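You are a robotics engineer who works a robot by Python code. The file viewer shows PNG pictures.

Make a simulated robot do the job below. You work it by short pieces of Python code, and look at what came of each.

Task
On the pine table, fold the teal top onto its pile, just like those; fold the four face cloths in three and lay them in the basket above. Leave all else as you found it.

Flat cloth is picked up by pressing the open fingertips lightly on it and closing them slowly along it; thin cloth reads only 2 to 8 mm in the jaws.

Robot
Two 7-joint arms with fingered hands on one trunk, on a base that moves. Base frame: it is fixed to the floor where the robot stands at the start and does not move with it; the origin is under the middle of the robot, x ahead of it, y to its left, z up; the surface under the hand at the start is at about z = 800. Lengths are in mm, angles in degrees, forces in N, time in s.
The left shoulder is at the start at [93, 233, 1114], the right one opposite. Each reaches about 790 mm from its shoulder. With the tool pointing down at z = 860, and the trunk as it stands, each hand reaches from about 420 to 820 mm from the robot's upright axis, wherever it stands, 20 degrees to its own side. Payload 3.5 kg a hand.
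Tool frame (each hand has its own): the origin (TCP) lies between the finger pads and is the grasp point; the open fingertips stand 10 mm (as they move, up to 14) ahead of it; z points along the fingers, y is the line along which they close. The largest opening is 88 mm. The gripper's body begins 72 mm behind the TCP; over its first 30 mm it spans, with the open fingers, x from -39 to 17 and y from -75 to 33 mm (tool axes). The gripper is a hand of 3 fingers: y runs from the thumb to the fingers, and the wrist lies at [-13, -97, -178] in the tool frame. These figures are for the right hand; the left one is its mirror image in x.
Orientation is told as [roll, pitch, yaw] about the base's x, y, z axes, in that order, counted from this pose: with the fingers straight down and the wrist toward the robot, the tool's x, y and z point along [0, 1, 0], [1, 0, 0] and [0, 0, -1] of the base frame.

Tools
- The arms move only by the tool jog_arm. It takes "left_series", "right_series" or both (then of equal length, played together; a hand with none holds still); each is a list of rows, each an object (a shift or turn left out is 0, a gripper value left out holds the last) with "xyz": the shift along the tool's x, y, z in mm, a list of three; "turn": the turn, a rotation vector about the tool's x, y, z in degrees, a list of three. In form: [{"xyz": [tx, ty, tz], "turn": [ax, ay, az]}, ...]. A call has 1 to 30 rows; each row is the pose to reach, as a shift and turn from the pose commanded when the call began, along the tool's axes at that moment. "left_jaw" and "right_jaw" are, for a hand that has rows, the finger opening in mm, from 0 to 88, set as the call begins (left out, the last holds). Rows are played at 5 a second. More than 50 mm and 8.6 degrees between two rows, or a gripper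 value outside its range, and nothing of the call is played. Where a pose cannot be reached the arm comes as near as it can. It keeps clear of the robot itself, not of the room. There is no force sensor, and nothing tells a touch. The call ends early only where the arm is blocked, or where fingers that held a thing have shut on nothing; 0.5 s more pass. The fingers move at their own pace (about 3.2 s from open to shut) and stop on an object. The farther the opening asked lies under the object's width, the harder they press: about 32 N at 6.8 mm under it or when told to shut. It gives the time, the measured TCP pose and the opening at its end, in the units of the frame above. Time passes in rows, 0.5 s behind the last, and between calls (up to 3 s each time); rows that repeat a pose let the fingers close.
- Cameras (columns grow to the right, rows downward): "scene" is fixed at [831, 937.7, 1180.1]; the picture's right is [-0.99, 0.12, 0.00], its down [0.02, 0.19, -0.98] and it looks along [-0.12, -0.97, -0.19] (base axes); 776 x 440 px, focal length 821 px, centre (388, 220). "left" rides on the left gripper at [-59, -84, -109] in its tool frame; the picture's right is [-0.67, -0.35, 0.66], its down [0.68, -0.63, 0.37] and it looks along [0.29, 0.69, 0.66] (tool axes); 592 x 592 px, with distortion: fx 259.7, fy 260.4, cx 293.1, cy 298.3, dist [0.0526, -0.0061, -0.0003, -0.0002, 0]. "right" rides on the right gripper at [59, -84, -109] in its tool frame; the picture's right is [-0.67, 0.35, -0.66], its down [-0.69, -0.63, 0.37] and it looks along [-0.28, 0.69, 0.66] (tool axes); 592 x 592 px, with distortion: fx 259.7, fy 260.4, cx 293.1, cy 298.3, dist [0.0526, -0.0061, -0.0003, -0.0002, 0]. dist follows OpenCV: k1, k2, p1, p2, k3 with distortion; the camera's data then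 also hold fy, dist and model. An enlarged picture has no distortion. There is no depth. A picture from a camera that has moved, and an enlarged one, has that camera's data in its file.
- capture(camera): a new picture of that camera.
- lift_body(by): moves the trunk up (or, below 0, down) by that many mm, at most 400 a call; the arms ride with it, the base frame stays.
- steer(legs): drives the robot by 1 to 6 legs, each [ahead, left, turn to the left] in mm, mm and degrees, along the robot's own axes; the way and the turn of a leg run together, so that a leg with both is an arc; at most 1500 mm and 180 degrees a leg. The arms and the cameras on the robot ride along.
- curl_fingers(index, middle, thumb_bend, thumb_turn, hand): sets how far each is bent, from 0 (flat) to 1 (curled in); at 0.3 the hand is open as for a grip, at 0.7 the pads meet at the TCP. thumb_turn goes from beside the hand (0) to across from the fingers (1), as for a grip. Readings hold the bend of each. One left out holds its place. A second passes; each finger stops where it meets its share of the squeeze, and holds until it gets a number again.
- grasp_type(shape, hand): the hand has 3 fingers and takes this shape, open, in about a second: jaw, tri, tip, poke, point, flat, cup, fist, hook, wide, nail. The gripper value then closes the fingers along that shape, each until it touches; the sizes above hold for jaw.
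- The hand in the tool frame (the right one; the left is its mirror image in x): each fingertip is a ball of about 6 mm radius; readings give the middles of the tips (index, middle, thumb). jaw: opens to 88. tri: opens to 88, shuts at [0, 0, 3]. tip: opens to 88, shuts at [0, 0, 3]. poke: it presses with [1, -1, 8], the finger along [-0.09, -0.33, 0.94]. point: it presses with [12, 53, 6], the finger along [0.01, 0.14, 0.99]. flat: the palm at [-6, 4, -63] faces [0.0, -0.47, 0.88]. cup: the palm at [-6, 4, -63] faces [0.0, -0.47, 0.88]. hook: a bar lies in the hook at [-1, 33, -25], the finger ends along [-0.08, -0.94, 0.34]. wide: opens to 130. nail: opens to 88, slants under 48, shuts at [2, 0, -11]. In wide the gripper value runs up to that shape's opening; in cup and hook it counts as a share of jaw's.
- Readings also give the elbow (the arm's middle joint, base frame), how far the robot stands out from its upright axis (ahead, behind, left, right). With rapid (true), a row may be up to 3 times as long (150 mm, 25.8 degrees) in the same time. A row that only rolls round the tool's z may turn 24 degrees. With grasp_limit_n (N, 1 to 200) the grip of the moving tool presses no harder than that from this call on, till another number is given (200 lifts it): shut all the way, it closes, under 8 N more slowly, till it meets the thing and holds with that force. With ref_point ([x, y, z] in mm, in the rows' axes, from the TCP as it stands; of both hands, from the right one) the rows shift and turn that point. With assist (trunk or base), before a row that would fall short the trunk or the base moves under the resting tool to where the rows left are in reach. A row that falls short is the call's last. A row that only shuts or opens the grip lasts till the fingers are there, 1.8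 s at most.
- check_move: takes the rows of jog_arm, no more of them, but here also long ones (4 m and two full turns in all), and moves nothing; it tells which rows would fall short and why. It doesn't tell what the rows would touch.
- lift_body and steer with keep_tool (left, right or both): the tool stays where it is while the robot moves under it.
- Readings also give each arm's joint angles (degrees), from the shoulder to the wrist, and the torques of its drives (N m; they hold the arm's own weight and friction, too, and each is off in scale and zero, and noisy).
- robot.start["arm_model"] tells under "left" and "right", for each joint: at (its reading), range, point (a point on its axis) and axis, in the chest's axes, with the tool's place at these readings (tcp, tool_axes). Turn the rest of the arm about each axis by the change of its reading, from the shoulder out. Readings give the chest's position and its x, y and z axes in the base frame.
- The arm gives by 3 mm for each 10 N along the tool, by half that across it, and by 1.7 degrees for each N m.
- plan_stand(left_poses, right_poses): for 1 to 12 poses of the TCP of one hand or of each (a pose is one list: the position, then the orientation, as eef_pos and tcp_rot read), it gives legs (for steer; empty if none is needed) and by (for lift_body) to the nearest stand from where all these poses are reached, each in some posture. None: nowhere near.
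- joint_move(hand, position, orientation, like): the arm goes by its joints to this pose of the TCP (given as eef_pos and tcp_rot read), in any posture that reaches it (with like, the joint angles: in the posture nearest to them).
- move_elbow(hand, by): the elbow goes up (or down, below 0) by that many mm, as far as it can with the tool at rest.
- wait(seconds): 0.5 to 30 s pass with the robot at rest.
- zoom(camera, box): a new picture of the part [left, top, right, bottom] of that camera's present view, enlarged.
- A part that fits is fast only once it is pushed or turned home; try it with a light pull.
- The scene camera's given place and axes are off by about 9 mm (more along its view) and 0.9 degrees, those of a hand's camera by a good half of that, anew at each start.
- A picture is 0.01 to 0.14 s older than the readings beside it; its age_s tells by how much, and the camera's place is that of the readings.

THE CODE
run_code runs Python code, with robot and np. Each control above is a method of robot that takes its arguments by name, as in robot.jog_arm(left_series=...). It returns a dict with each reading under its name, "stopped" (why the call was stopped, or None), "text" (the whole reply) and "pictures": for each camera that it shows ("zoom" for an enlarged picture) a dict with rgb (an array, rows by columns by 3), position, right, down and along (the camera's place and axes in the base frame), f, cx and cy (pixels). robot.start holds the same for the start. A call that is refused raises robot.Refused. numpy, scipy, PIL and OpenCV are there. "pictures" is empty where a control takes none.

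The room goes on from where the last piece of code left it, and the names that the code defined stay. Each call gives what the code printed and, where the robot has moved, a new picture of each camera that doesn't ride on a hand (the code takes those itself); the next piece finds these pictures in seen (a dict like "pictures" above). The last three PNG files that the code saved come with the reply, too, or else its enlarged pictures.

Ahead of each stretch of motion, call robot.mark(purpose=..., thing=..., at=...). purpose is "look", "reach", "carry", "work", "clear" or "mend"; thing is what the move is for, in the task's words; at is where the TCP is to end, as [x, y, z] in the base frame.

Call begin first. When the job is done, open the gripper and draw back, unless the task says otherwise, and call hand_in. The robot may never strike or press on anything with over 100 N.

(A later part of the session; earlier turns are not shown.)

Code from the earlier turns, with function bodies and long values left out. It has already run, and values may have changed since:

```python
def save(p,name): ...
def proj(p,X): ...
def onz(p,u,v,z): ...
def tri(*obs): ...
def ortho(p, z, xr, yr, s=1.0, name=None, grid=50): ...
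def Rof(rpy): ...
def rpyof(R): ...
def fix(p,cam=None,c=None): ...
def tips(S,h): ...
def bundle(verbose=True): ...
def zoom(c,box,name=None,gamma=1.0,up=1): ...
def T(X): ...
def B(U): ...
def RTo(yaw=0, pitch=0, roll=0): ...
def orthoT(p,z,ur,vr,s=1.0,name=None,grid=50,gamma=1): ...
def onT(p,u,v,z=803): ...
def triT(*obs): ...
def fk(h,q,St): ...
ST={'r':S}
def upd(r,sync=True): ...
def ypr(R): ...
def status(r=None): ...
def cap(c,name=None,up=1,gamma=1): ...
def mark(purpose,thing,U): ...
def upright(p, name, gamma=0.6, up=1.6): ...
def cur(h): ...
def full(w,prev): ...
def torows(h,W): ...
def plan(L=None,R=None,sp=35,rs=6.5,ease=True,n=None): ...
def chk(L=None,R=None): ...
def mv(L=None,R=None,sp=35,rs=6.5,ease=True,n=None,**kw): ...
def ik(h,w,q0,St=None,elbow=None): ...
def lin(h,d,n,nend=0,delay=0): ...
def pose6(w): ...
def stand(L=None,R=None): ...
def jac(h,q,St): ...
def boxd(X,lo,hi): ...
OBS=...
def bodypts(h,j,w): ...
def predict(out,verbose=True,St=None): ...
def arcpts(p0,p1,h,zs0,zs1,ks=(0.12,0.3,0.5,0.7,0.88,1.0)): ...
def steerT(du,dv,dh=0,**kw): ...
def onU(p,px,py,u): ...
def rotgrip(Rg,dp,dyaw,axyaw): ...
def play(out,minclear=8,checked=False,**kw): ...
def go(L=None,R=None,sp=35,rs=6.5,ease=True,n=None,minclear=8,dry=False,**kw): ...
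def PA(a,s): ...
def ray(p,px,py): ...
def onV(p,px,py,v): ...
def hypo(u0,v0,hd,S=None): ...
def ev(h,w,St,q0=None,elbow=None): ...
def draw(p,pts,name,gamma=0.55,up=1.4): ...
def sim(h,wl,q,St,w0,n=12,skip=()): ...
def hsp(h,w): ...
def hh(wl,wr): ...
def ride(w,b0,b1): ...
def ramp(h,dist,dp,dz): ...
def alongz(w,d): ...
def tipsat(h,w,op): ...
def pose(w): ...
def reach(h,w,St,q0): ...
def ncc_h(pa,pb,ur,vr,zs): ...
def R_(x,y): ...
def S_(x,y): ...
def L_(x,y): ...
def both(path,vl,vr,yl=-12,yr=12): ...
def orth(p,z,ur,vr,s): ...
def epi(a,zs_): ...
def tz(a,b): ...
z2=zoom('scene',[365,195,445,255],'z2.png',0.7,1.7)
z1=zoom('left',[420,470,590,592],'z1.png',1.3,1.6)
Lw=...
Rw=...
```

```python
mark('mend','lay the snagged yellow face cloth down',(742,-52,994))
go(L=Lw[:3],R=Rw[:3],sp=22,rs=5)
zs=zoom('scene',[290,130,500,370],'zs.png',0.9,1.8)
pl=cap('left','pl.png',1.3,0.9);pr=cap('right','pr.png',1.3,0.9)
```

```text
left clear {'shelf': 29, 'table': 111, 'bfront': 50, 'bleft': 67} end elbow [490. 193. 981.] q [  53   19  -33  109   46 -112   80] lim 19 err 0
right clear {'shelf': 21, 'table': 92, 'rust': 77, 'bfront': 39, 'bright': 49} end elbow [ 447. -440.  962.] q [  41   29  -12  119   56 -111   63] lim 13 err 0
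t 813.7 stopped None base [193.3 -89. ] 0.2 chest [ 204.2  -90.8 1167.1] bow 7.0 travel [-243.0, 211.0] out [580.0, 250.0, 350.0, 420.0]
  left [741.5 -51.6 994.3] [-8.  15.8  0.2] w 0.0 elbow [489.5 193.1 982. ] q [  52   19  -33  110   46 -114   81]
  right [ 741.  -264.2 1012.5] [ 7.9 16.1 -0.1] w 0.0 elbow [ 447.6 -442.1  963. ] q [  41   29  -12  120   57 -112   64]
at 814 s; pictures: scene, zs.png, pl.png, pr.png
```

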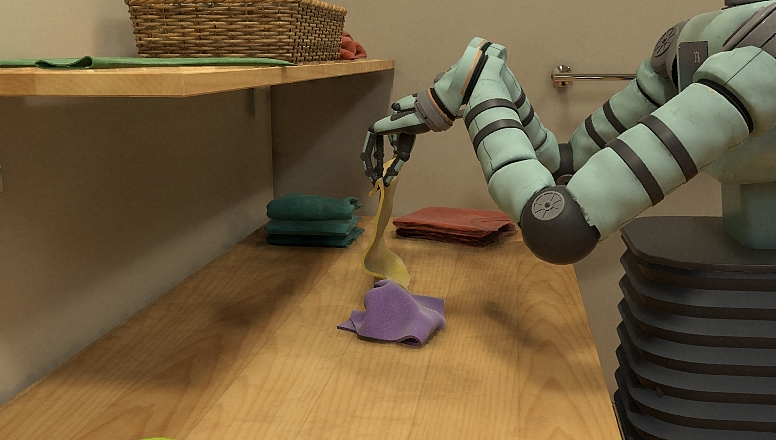

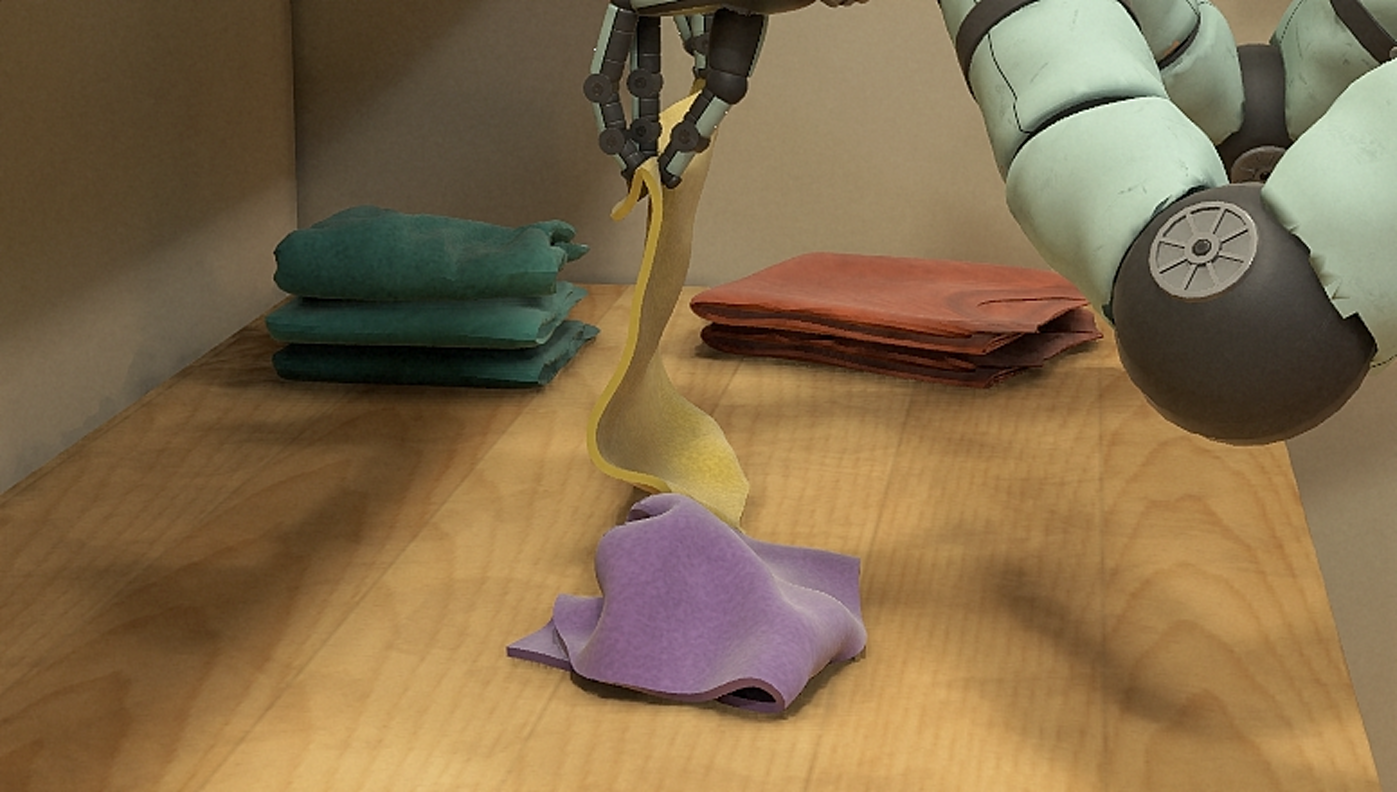

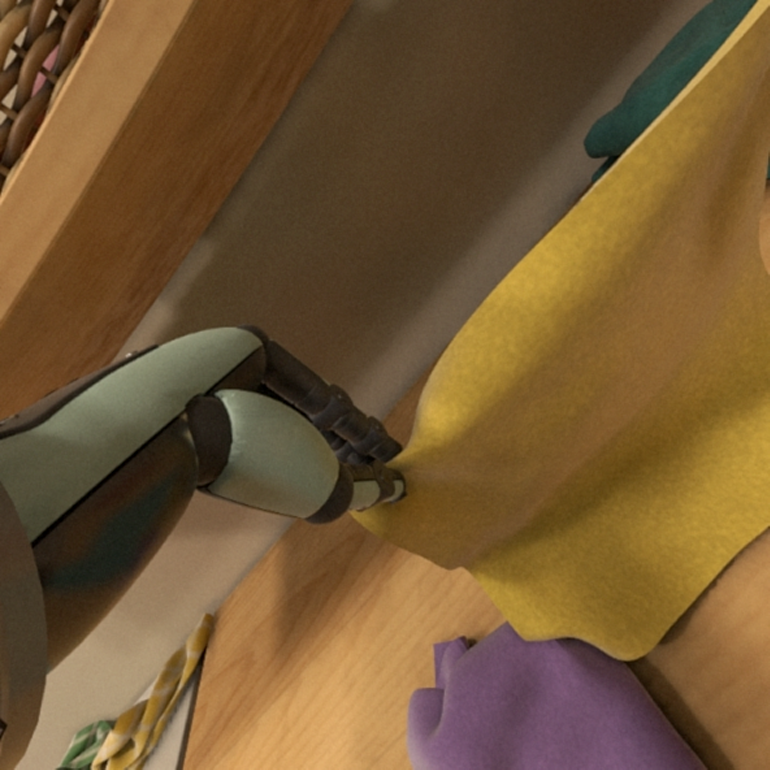

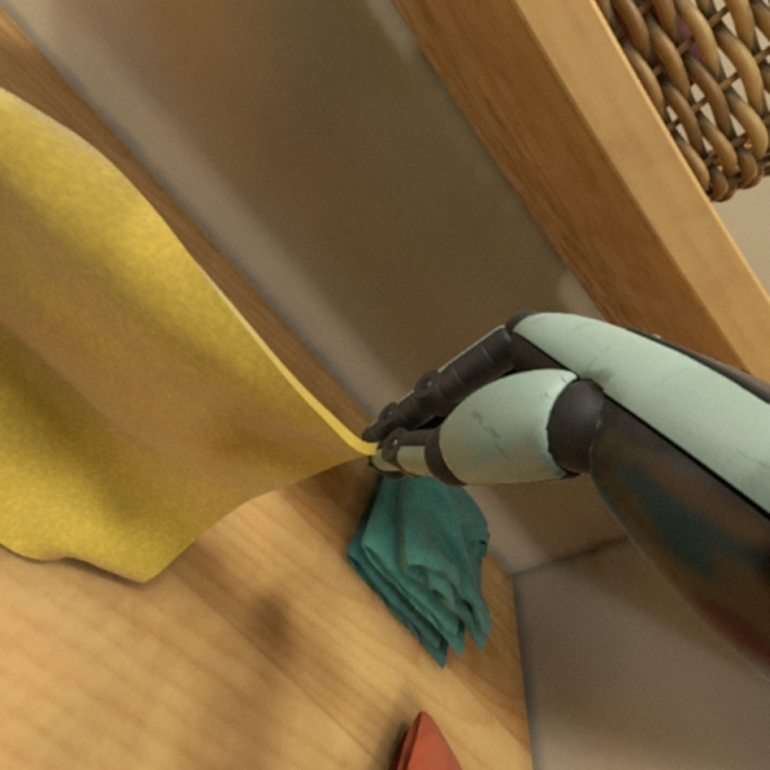

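```python
print('RB',onT(pr,147/1.3,582/1.3,804),[onT(pr,x/1.3,y/1.3,804).round(0) for x,y in [(70,560),(20,552)]])
print('hem',[onT(pl,x/1.3,y/1.3,804).round(0) for x,y in [(768,528),(720,572),(680,615)]])
print('lobe',triT((pl,635/1.3,658/1.3),(zs,742/1.8,528/1.8)),'snag',triT((pl,522/1.3,638/1.3),(zs,665/1.8,490/1.8)),'bend',triT((pl,465/1.3,568/1.3),(zs,593/1.8,440/1.8)))
Lw=[(770,-52,975,-8,16,0),(805,-52,935,-8,16,0),(835,-52,890,-8,16,0),(848,-52,874,-8,16,0),(820,-52,874,-8,18,0),(785,-52,858,-8,16,0),(768,-52,828,-8,6,0)]
Rw=[(770,-264,994,8,16,0),(805,-264,954,8,16,0),(835,-264,908,8,18,0),(848,-264,892,8,20,0),(820,-264,892,8,26,0),(775,-264,870,8,32,0),(748,-264,826,8,36,0)]
go(L=Lw,R=Rw,sp=20,rs=5,dry=True)
```

```text
RB [ 737.3 -252.7  804. ] [array([ 722., -210.,  804.]), array([ 712., -189.,  804.])]
hem [array([ 707., -144.,  804.]), array([ 706., -111.,  804.]), array([703., -79., 804.])]
lobe (array([696.4, -48. , 823. ]), [1.0, 1.0]) snag (array([724.9,  -8.9, 849.9]), [2.4, 2.4]) bend (array([759.9,  -8.8, 872.8]), [0.7, 0.7])
left clear {'shelf': 84, 'table': 76, 'bfront': 107, 'purple': 68} end elbow [470. 193. 960.] q [ 48  19 -43  86  35 -84  72] lim 37 err 0
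right clear {'shelf': 69, 'table': 42, 'rust': 67, 'teal': 103, 'bfront': 91, 'bright': 92} end elbow [ 314. -432.  887.] q [ 14  23 -21 103  -3 -40  49] lim 28 err 0
at 814 s; pictures: scene
```

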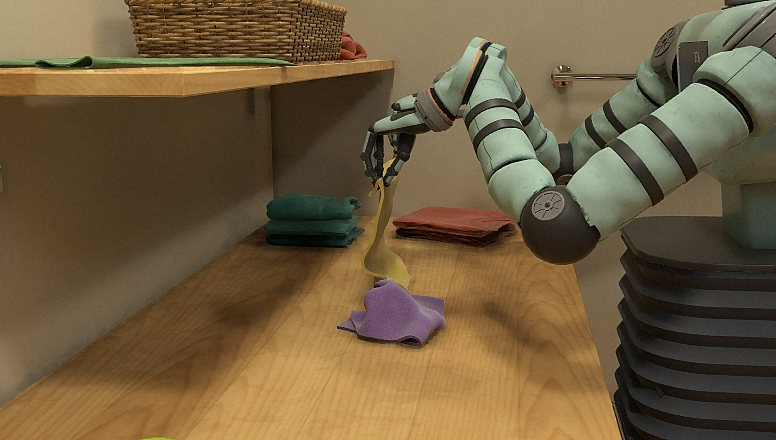

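```python
un=672
Lw=[(705,-52,1026,-8,16,0),(660,-52,1028,-8,16,0),(un+20,-52,988,-8,16,0),(un+85,-52,941,-8,12,0),(un+139,-52,894,-8,12,0),(un+163,-52,872,-8,16,0)]
Rw=[(705,-263,1043,8,16,0),(660,-263,1045,8,16,0),(un+20,-264,1006,8,16,0),(un+85,-264,959,8,12,0),(un+139,-264,912,8,12,0),(un+163,-264,890,8,16,0)]
mark('work','fold the yellow face cloth: first third',Lw[-1][:3])
go(L=Lw,R=Rw,sp=[20,16,16,22,22,18],rs=5)
zs=zoom('scene',[280,220,490,365],'zs.png',0.9,1.7)
pl=cap('left','pl.png',1.3,0.9);pr=cap('right','pr.png',1.3,0.9)
```

```text
left clear {'shelf': 82, 'table': 82, 'bfront': 104, 'purple': 91} end elbow [499. 189. 993.] q [ 56  20 -44  77  29 -71  70] lim 17 err 0
right clear {'shelf': 71, 'table': 73, 'rust': 70, 'teal': 104, 'bfront': 92, 'bright': 93} end elbow [ 450. -424.  956.] q [ 42  26 -20  88  37 -72  45] lim 7 err 0
t 817.9 stopped None base [193.3 -89. ] 0.2 chest [ 205.1  -90.7 1166.9] bow 7.0 travel [-243.0, 211.0] out [670.0, 250.0, 360.0, 410.0]
  left [834.  -51.1 872.5] [-8.2 15.8  0.1] w 0.0 elbow [497.3 191.1 991. ] q [ 55  20 -44  79  30 -73  70]
  right [ 834.5 -263.4  890.6] [ 8.2 16.  -0.3] w 0.0 elbow [ 449.4 -426.1  956. ] q [ 41  26 -20  90  37 -73  46]
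at 819 s; pictures: scene, zs.png, pl.png, pr.png
```

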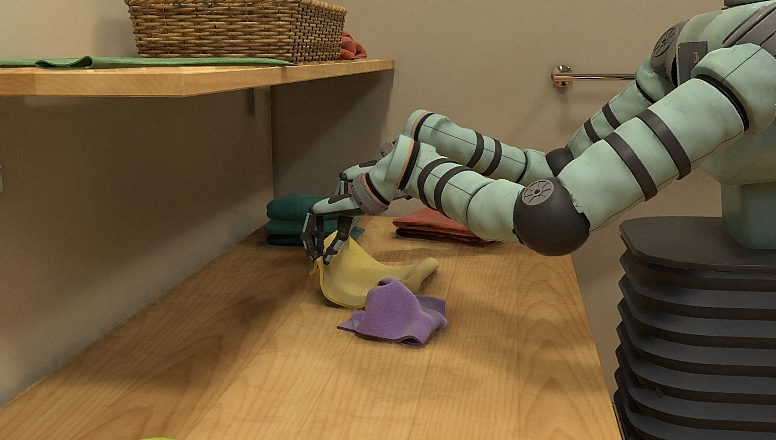

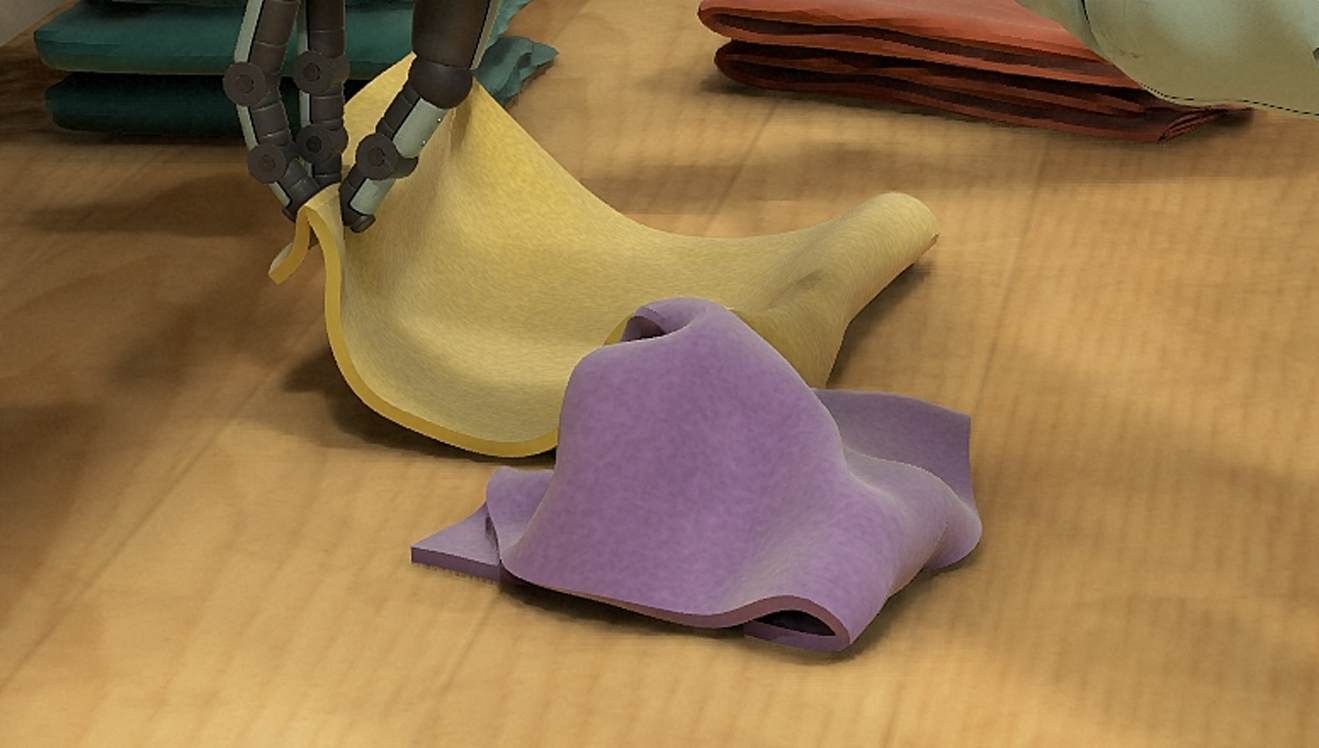

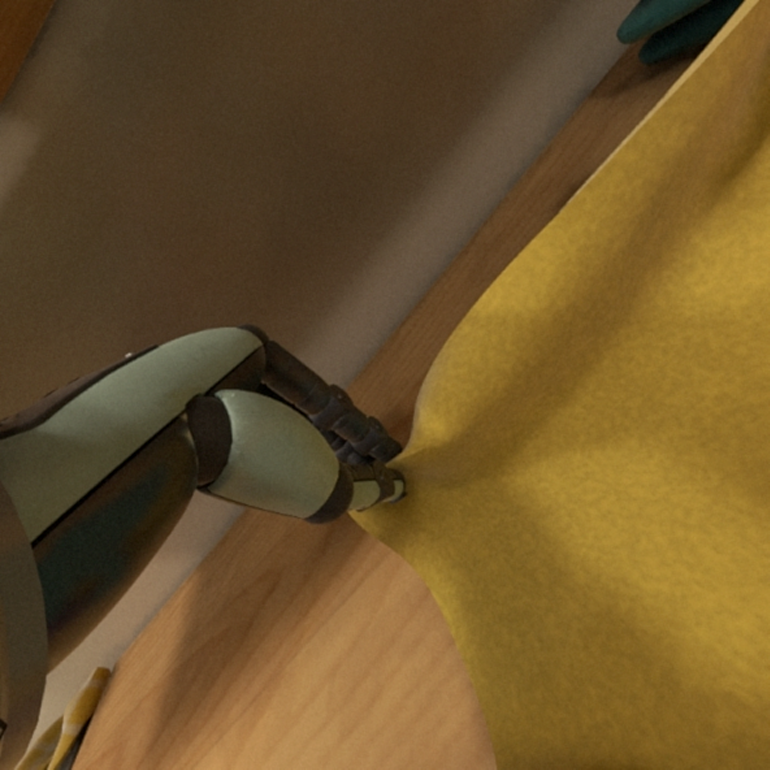

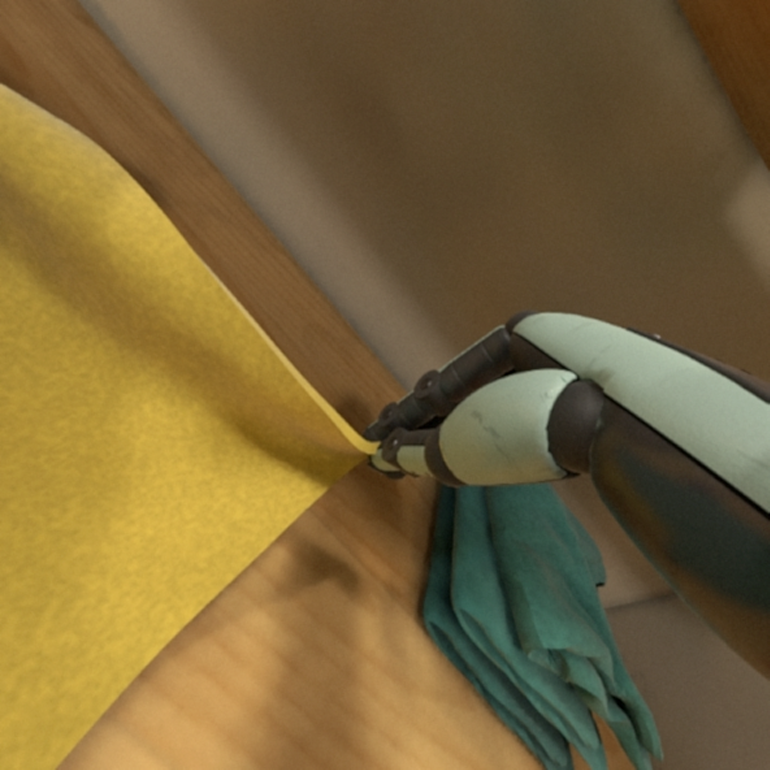

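```python
Lw=[(806,-52,877,-8,18,0),(778,-52,868,-8,20,0),(759,-52,852,-8,22,0),(752,-52,838,-8,22,0)]
Rw=[(806,-264,895,8,20,0),(769,-264,884,8,26,0),(742,-264,860,8,31,0),(729,-264,826,8,34,0)]
go(L=Lw,R=Rw,sp=14,rs=5)
zs=zoom('scene',[290,230,480,360],'zs.png',0.9,1.7)
pl=cap('left','pl.png',1.3,0.9);pr=cap('right','pr.png',1.3,0.9)
```

```text
left clear {'table': 67, 'purple': 56} end elbow [440. 220. 938.] q [ 41  22 -48  97  13 -76  81] lim 43 err 0
right clear {'table': 47, 'rust': 71, 'teal': 109} end elbow [ 304. -441.  888.] q [ 12  25 -22 108  -1 -45  51] lim 33 err 0
t 822.5 stopped None base [193.3 -89. ] 0.2 chest [ 203.5  -90.7 1167. ] bow 7.0 travel [-243.0, 211.0] out [580.0, 250.0, 380.0, 420.0]
  left [751.1 -51.1 838.3] [-8.2 21.7  0.1] w 0.0 elbow [439.9 223.1 941. ] q [ 41  23 -48  98  14 -77  81]
  right [ 729.  -263.7  826.5] [ 7.9 33.7 -0.2] w 0.0 elbow [ 302.  -440.2  887. ] q [ 12  24 -22 108  -1 -46  50]
at 822 s; pictures: scene, zs.png, pl.png, pr.png
```

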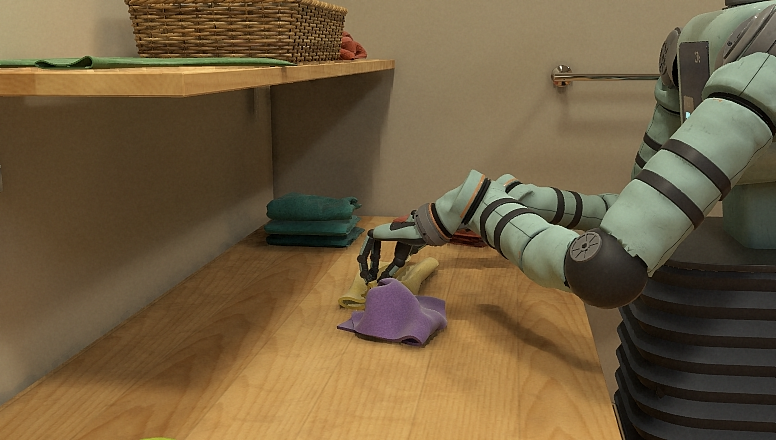

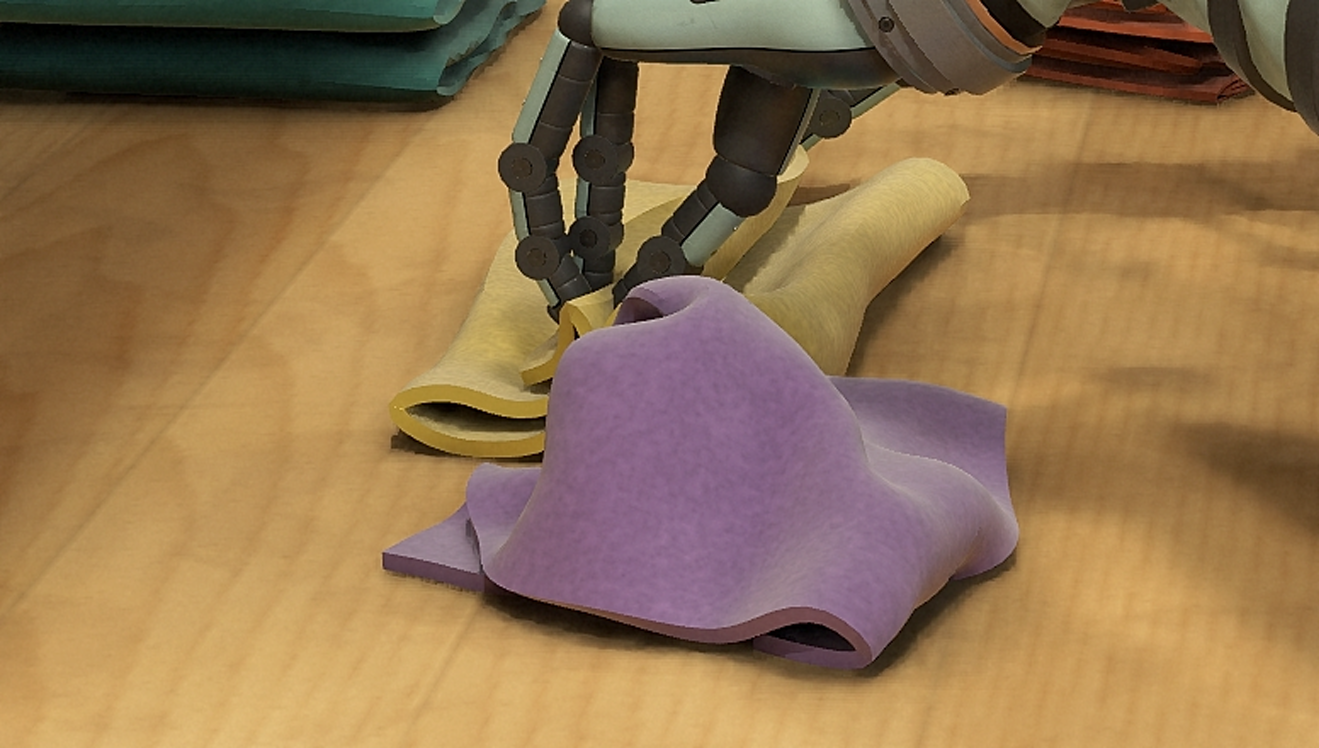

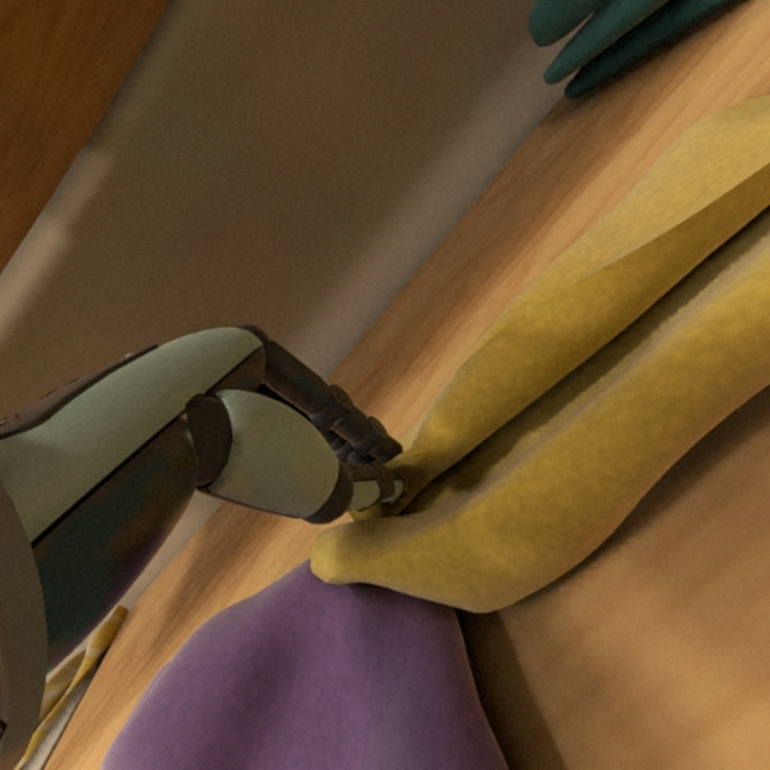

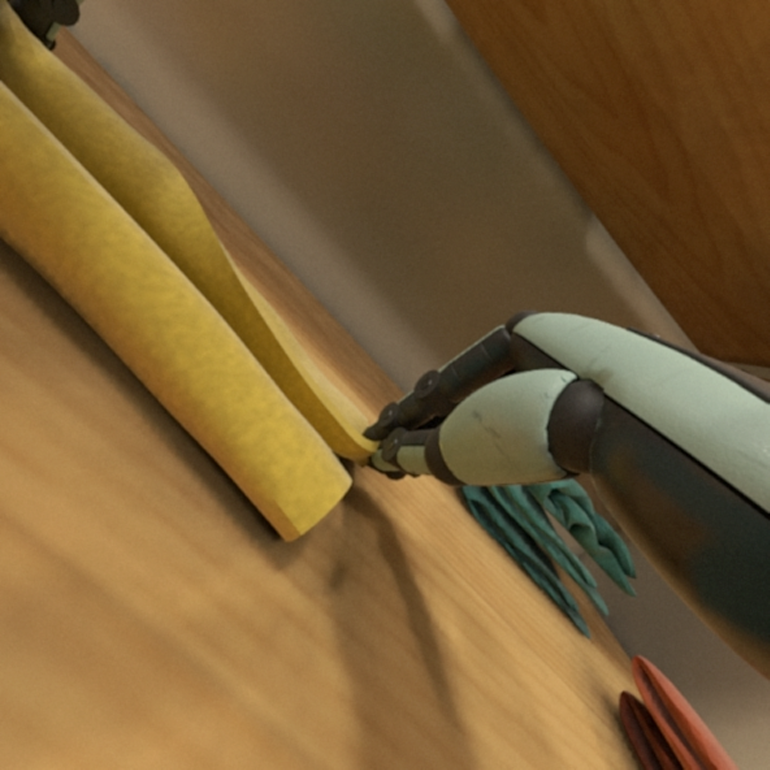

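```python
mark('clear','yellow face cloth',(700,-150,930))
go(L=[(747,-52,842,-8,20,0)],R=[(722,-265,828,8,32,0)],n=5,lj=24,rj=24,quiet=True)
mark('mend','pull the purple face cloth off the yellow one',(690,-60,900))
go(L=[(742,-52,880,-10,16,0),(700,0,935,-20,8,0),(655,55,965,-30,3,0)],R=[(708,-265,862,10,26,0),(680,-215,915,18,14,0),(650,-140,950,28,4,0)],sp=22,lj=34,rj=20)
zs=zoom('scene',[290,230,480,360],'zs.png',0.9,1.7)
pl=cap('left','pl.png',1.5,1.0);pr=cap('right','pr.png',1.5,1.0)
```

```text
left clear {'table': 70, 'purple': 57} end elbow [442. 220. 941.] q [ 42  23 -48  98  17 -79  80] lim 45 err 0
right clear {'table': 48, 'rust': 76} end elbow [ 302. -445.  890.] q [ 12  25 -23 110   3 -48  50] lim 34 err 0
left clear {'table': 75, 'purple': 75} end elbow [ 432.  336. 1009.] q [  41   47  -26  126   79 -102   61] lim 18 err 0
right clear {'table': 55, 'rust': 69} end elbow [ 440. -387.  936.] q [  40   19  -26  122   65 -121   66] lim 19 err 0
t 827.2 stopped None base [193.3 -89. ] 0.2 chest [ 204.   -89.6 1166.3] bow 7.0 travel [-243.0, 211.0] out [510.0, 250.0, 500.0, 370.0]
  left [654.8  56.  964.5] [-30.1   2.9  -0.2] w 33.1 elbow [ 431.9  340.1 1013. ] q [  42   48  -26  126   80 -101   61]
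  right [ 649.4 -139.6  949.9] [28.   4.1 -0.1] w 19.4 elbow [ 441.4 -388.9  935. ] q [  40   19  -27  124   66 -122   67]
at 827 s; pictures: scene, zs.png, pl.png, pr.png
```

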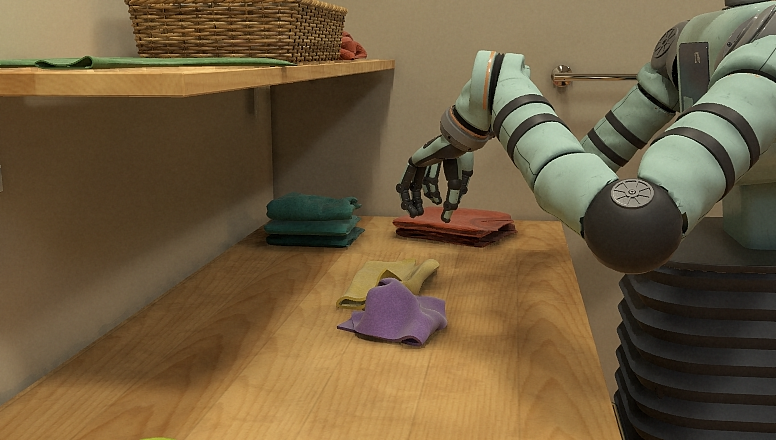

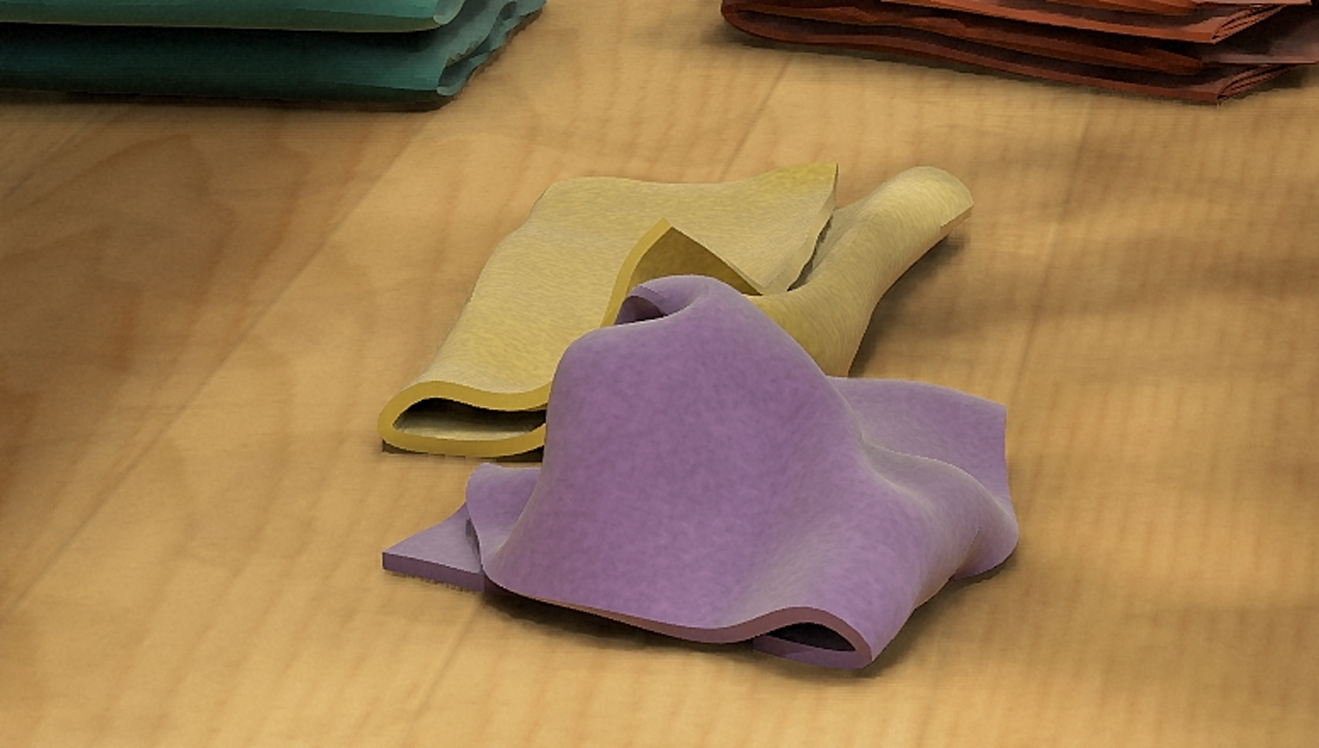

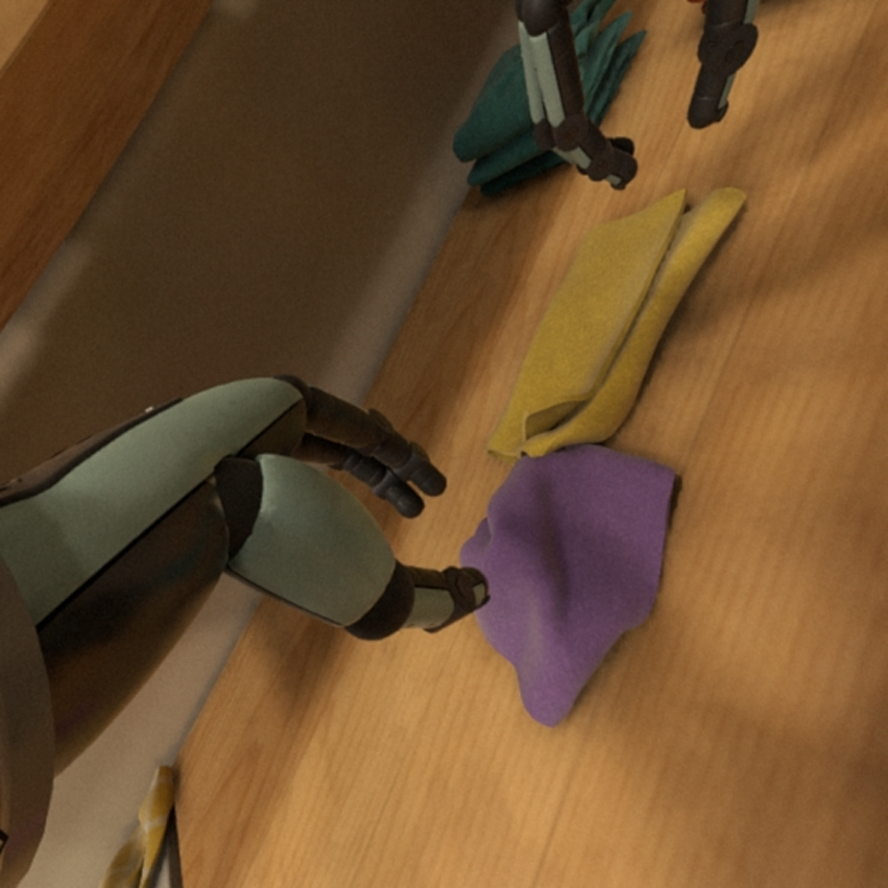

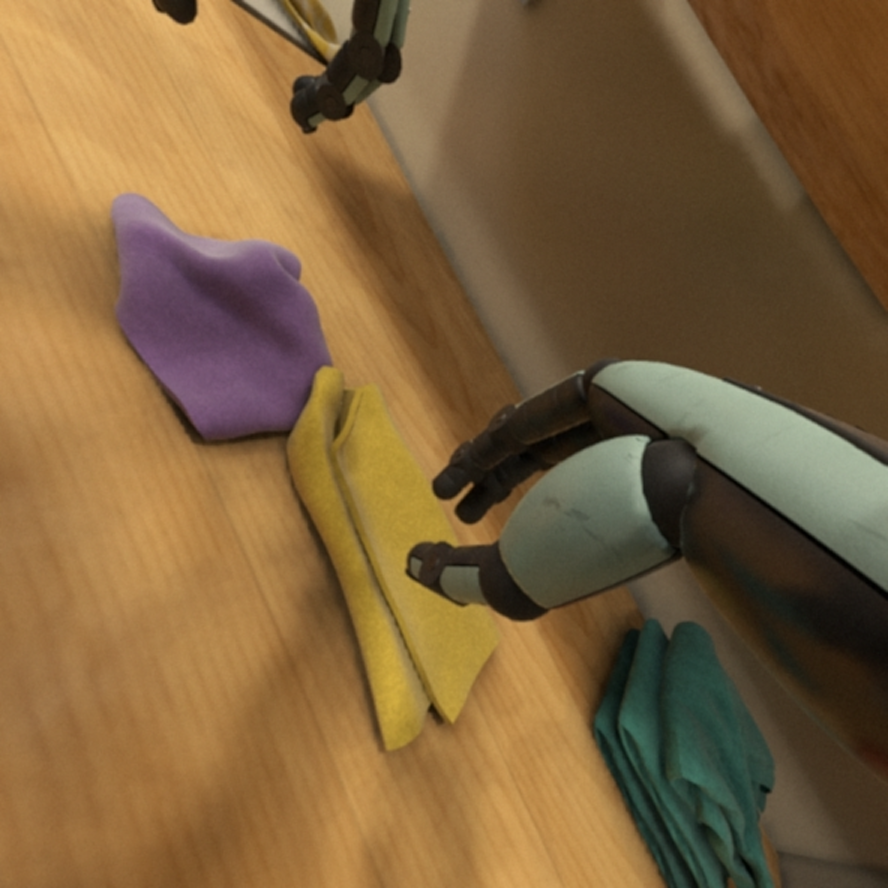

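```python
zl=zoom('left',[300,240,460,400],'zl.png',1.2,1.8)
zr=zoom('right',[140,190,280,330],'zr.png',1.2,1.8)
orthoT(pl,815,(620,840),(-290,170),2.6,'o1.png',gamma=1.2)
```

```text
at 827 s; pictures: zl.png, zr.png, o1.png
```

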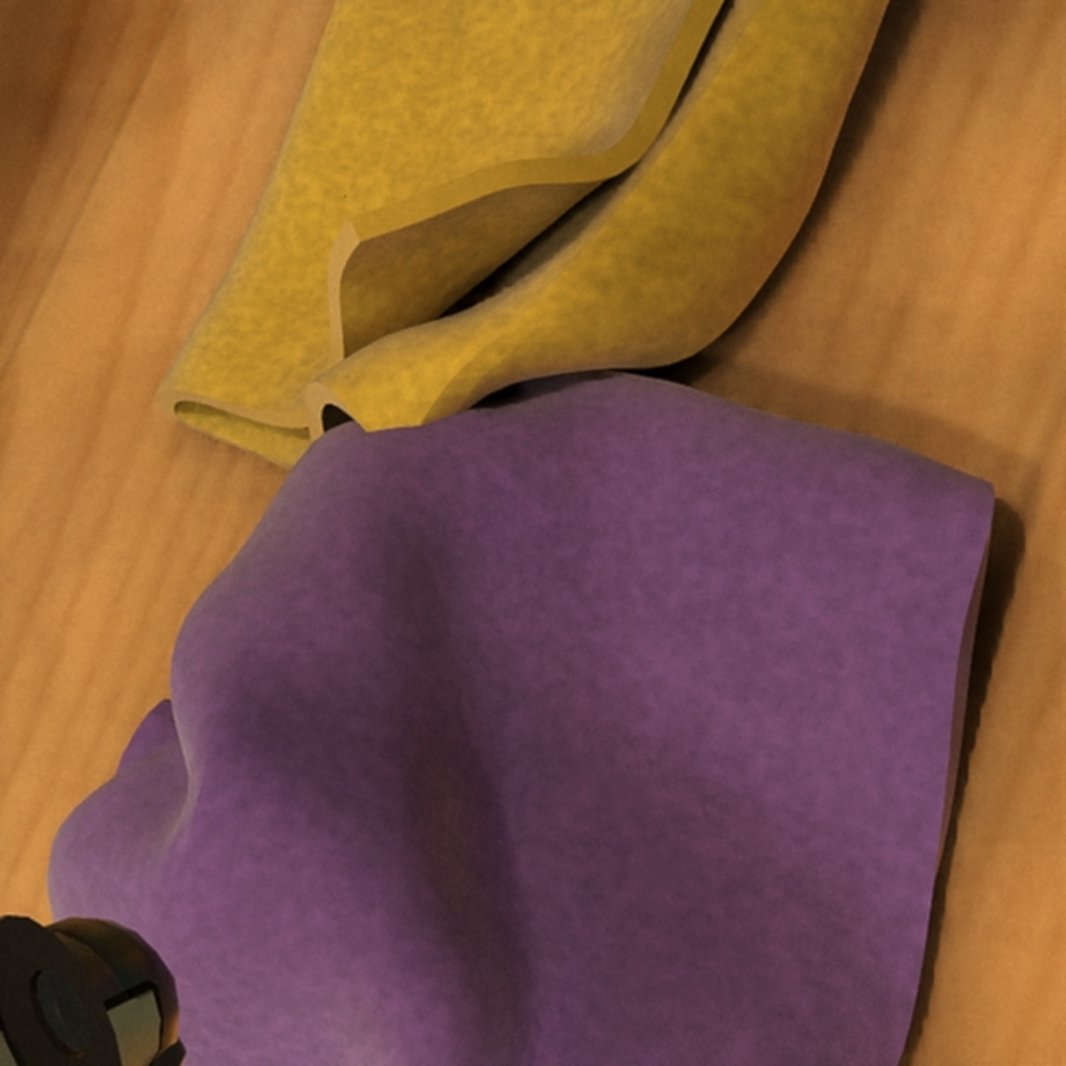

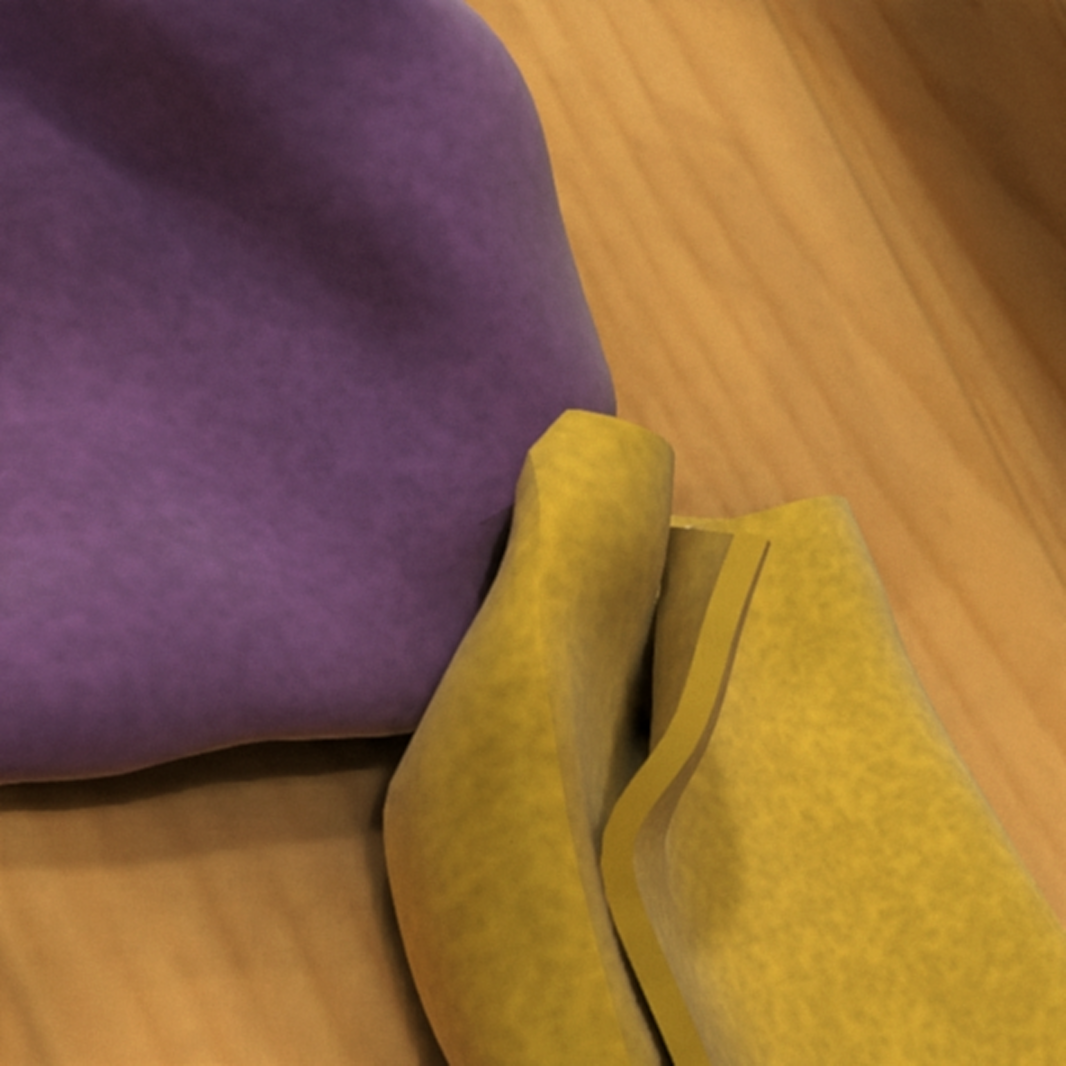

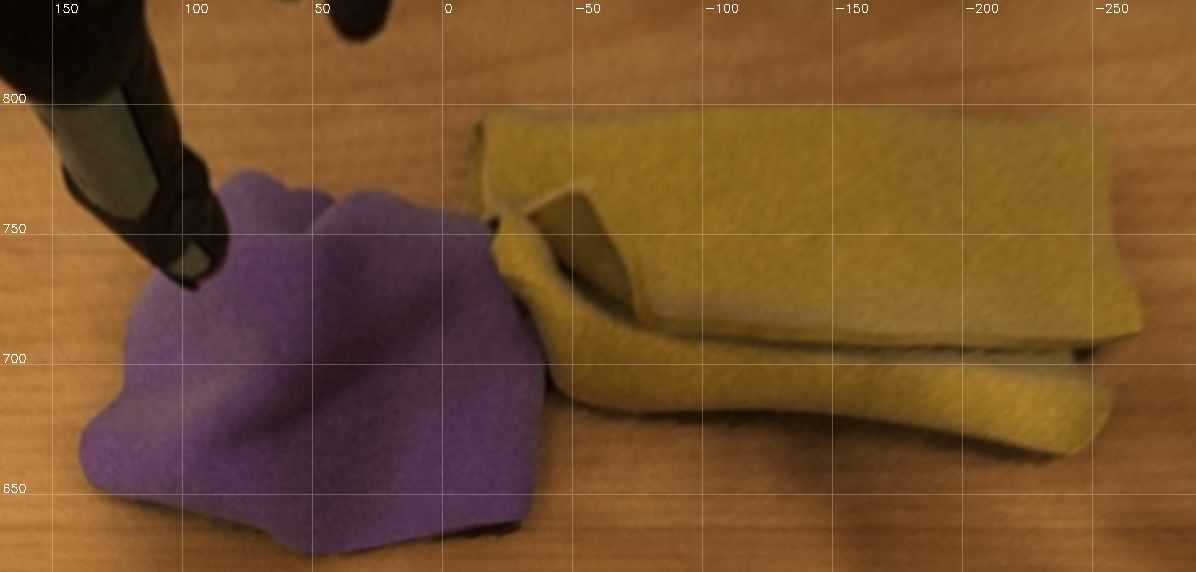

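```python
zA=zoom('left',[300,270,480,490]);zB=zoom('right',[60,110,240,300])
zz=np.arange(800,875,1.0)
print('v:',list(range(100,-30,-15)))
for u in range(760,640,-15):
    row=[]
    for v in range(100,-30,-15):
        try:
            r=ncc_h(zA,zB,(u-8,u+8),(v-8,v+8),zz);r=np.nan_to_num(r);row.append('%3d%s'%(zz[np.argmax(r)]-800,' ' if r.max()>0.6 else '?'))
        except Exception as e: row.append('  - ')
    print(u,' '.join(row))
print('snag',triT((zl,420/1.8,428/1.8),(zr,527/1.8,455/1.8)),'tab',triT((zl,355/1.8,230/1.8),(zr,750/1.8,537/1.8)))
```

```text
v: [100, 85, 70, 55, 40, 25, 10, -5, -20]
code237:14: RuntimeWarning: invalid value encountered in scalar divide
  res.append((ims[0]*ims[1]).sum()/np.sqrt((ims[0]**2).sum()*(ims[1]**2).sum()))
760  61?  62?  22   20   63   11   20   25?  50?
745  43?  11?  52   38   45?  44   38    5?  60?
730   0?   6?  56   62   61?  53   45   44?  44 
715  30   18?  27?  61   61   67   47   42   41 
700  38?  43?  25   35   62   53   30   38?  32 
685   5?  18?  31   41   29   28   22   19   20 
670  25   32   38   29   30?  17   18   18?  20?
655  27?  39   25   24   21?   8   63?  13?  18?
snag (array([717.4, -15.3, 837.7]), [0.2, 0.2]) tab (array([731. , -40.7, 856.5]), [0.1, 0.1])
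at 827 s; pictures: 1415_zoom.png, 1416_zoom.png
```

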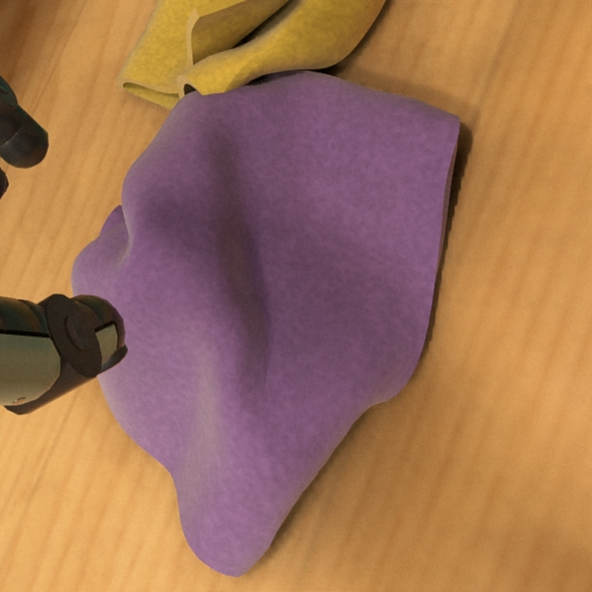

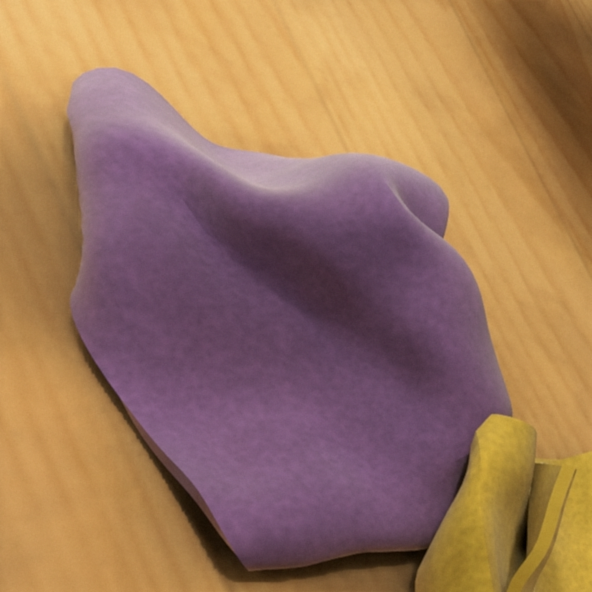

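```python
OBS.pop('purple',None)
GL=(720,47,836,-12,2,0);GR=(760,-88,814,35,3,0)
Lw=[(705,50,905,-16,3,0),(719,47,868,-12,2,0),GL]
Rw=[(725,-108,895,33,3,0),(757,-90,845,35,3,0),GR]
print([hh(a,b)[0] for a,b in zip(Lw,Rw)])
mark('mend','pull the purple face cloth off the yellow one',GL[:3])
go(L=Lw,R=Rw,sp=[28,18,10],lj=60,rj=12)
play({'left':lin('left',[0,0,-2,0,0],9,3)},lj=0,lim=25,quiet=True)
print([T(t).round(1) for t in tips(ST['r'],'right')])
status()
zs=zoom('scene',[290,220,480,360],'zs.png',0.9,1.7)
```

```text
[88, 69, 68]
left clear {'table': 82} end elbow [426. 284. 956.] q [ 38  34 -36 104  49 -88  64] lim 20 err 0
right clear {'table': 60, 'rust': 68} end elbow [ 464. -344.  948.] q [ 46  13 -33  79  47 -74  30] lim 26 err 0
t 830.0 stopped None base [193.3 -89. ] 0.2 chest [ 203.5  -89.8 1166.4] bow 7.0 travel [-243.0, 211.0] out [610.0, 250.0, 450.0, 330.0]
  left [720.   48.1 836. ] [-12.1   2.3  -0.1] w 59.4 elbow [423.8 286.1 958. ] q [ 38  35 -36 105  49 -88  64]
  right [759.4 -88.  815.7] [34.8  2.8 -0.3] w 12.8 elbow [ 465.3 -347.1  948. ] q [ 46  13 -34  80  47 -76  32]
[array([762.4, -80.1, 813.7]), array([772.8, -89.3, 812.5]), array([753.3, -90.8, 813.6])]
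t 835.5 stopped None base [193.4 -89. ] 0.2 chest [ 203.8  -89.6 1166.3] bow 7.0 travel [-243.0, 211.0] out [610.0, 250.0, 450.0, 330.0]
  left [719.6  48.2 834.1] [-12.2   2.3  -0.1] w 0.0 elbow [423.5 287.1 957. ] q [ 37  35 -36 105  48 -87  64]
  right [760.  -87.6 815.1] [34.8  2.8 -0.3] w 9.0 elbow [ 465.  -346.2  948. ] q [ 46  13 -34  80  47 -76  32]
at 835 s; pictures: scene, zs.png
```

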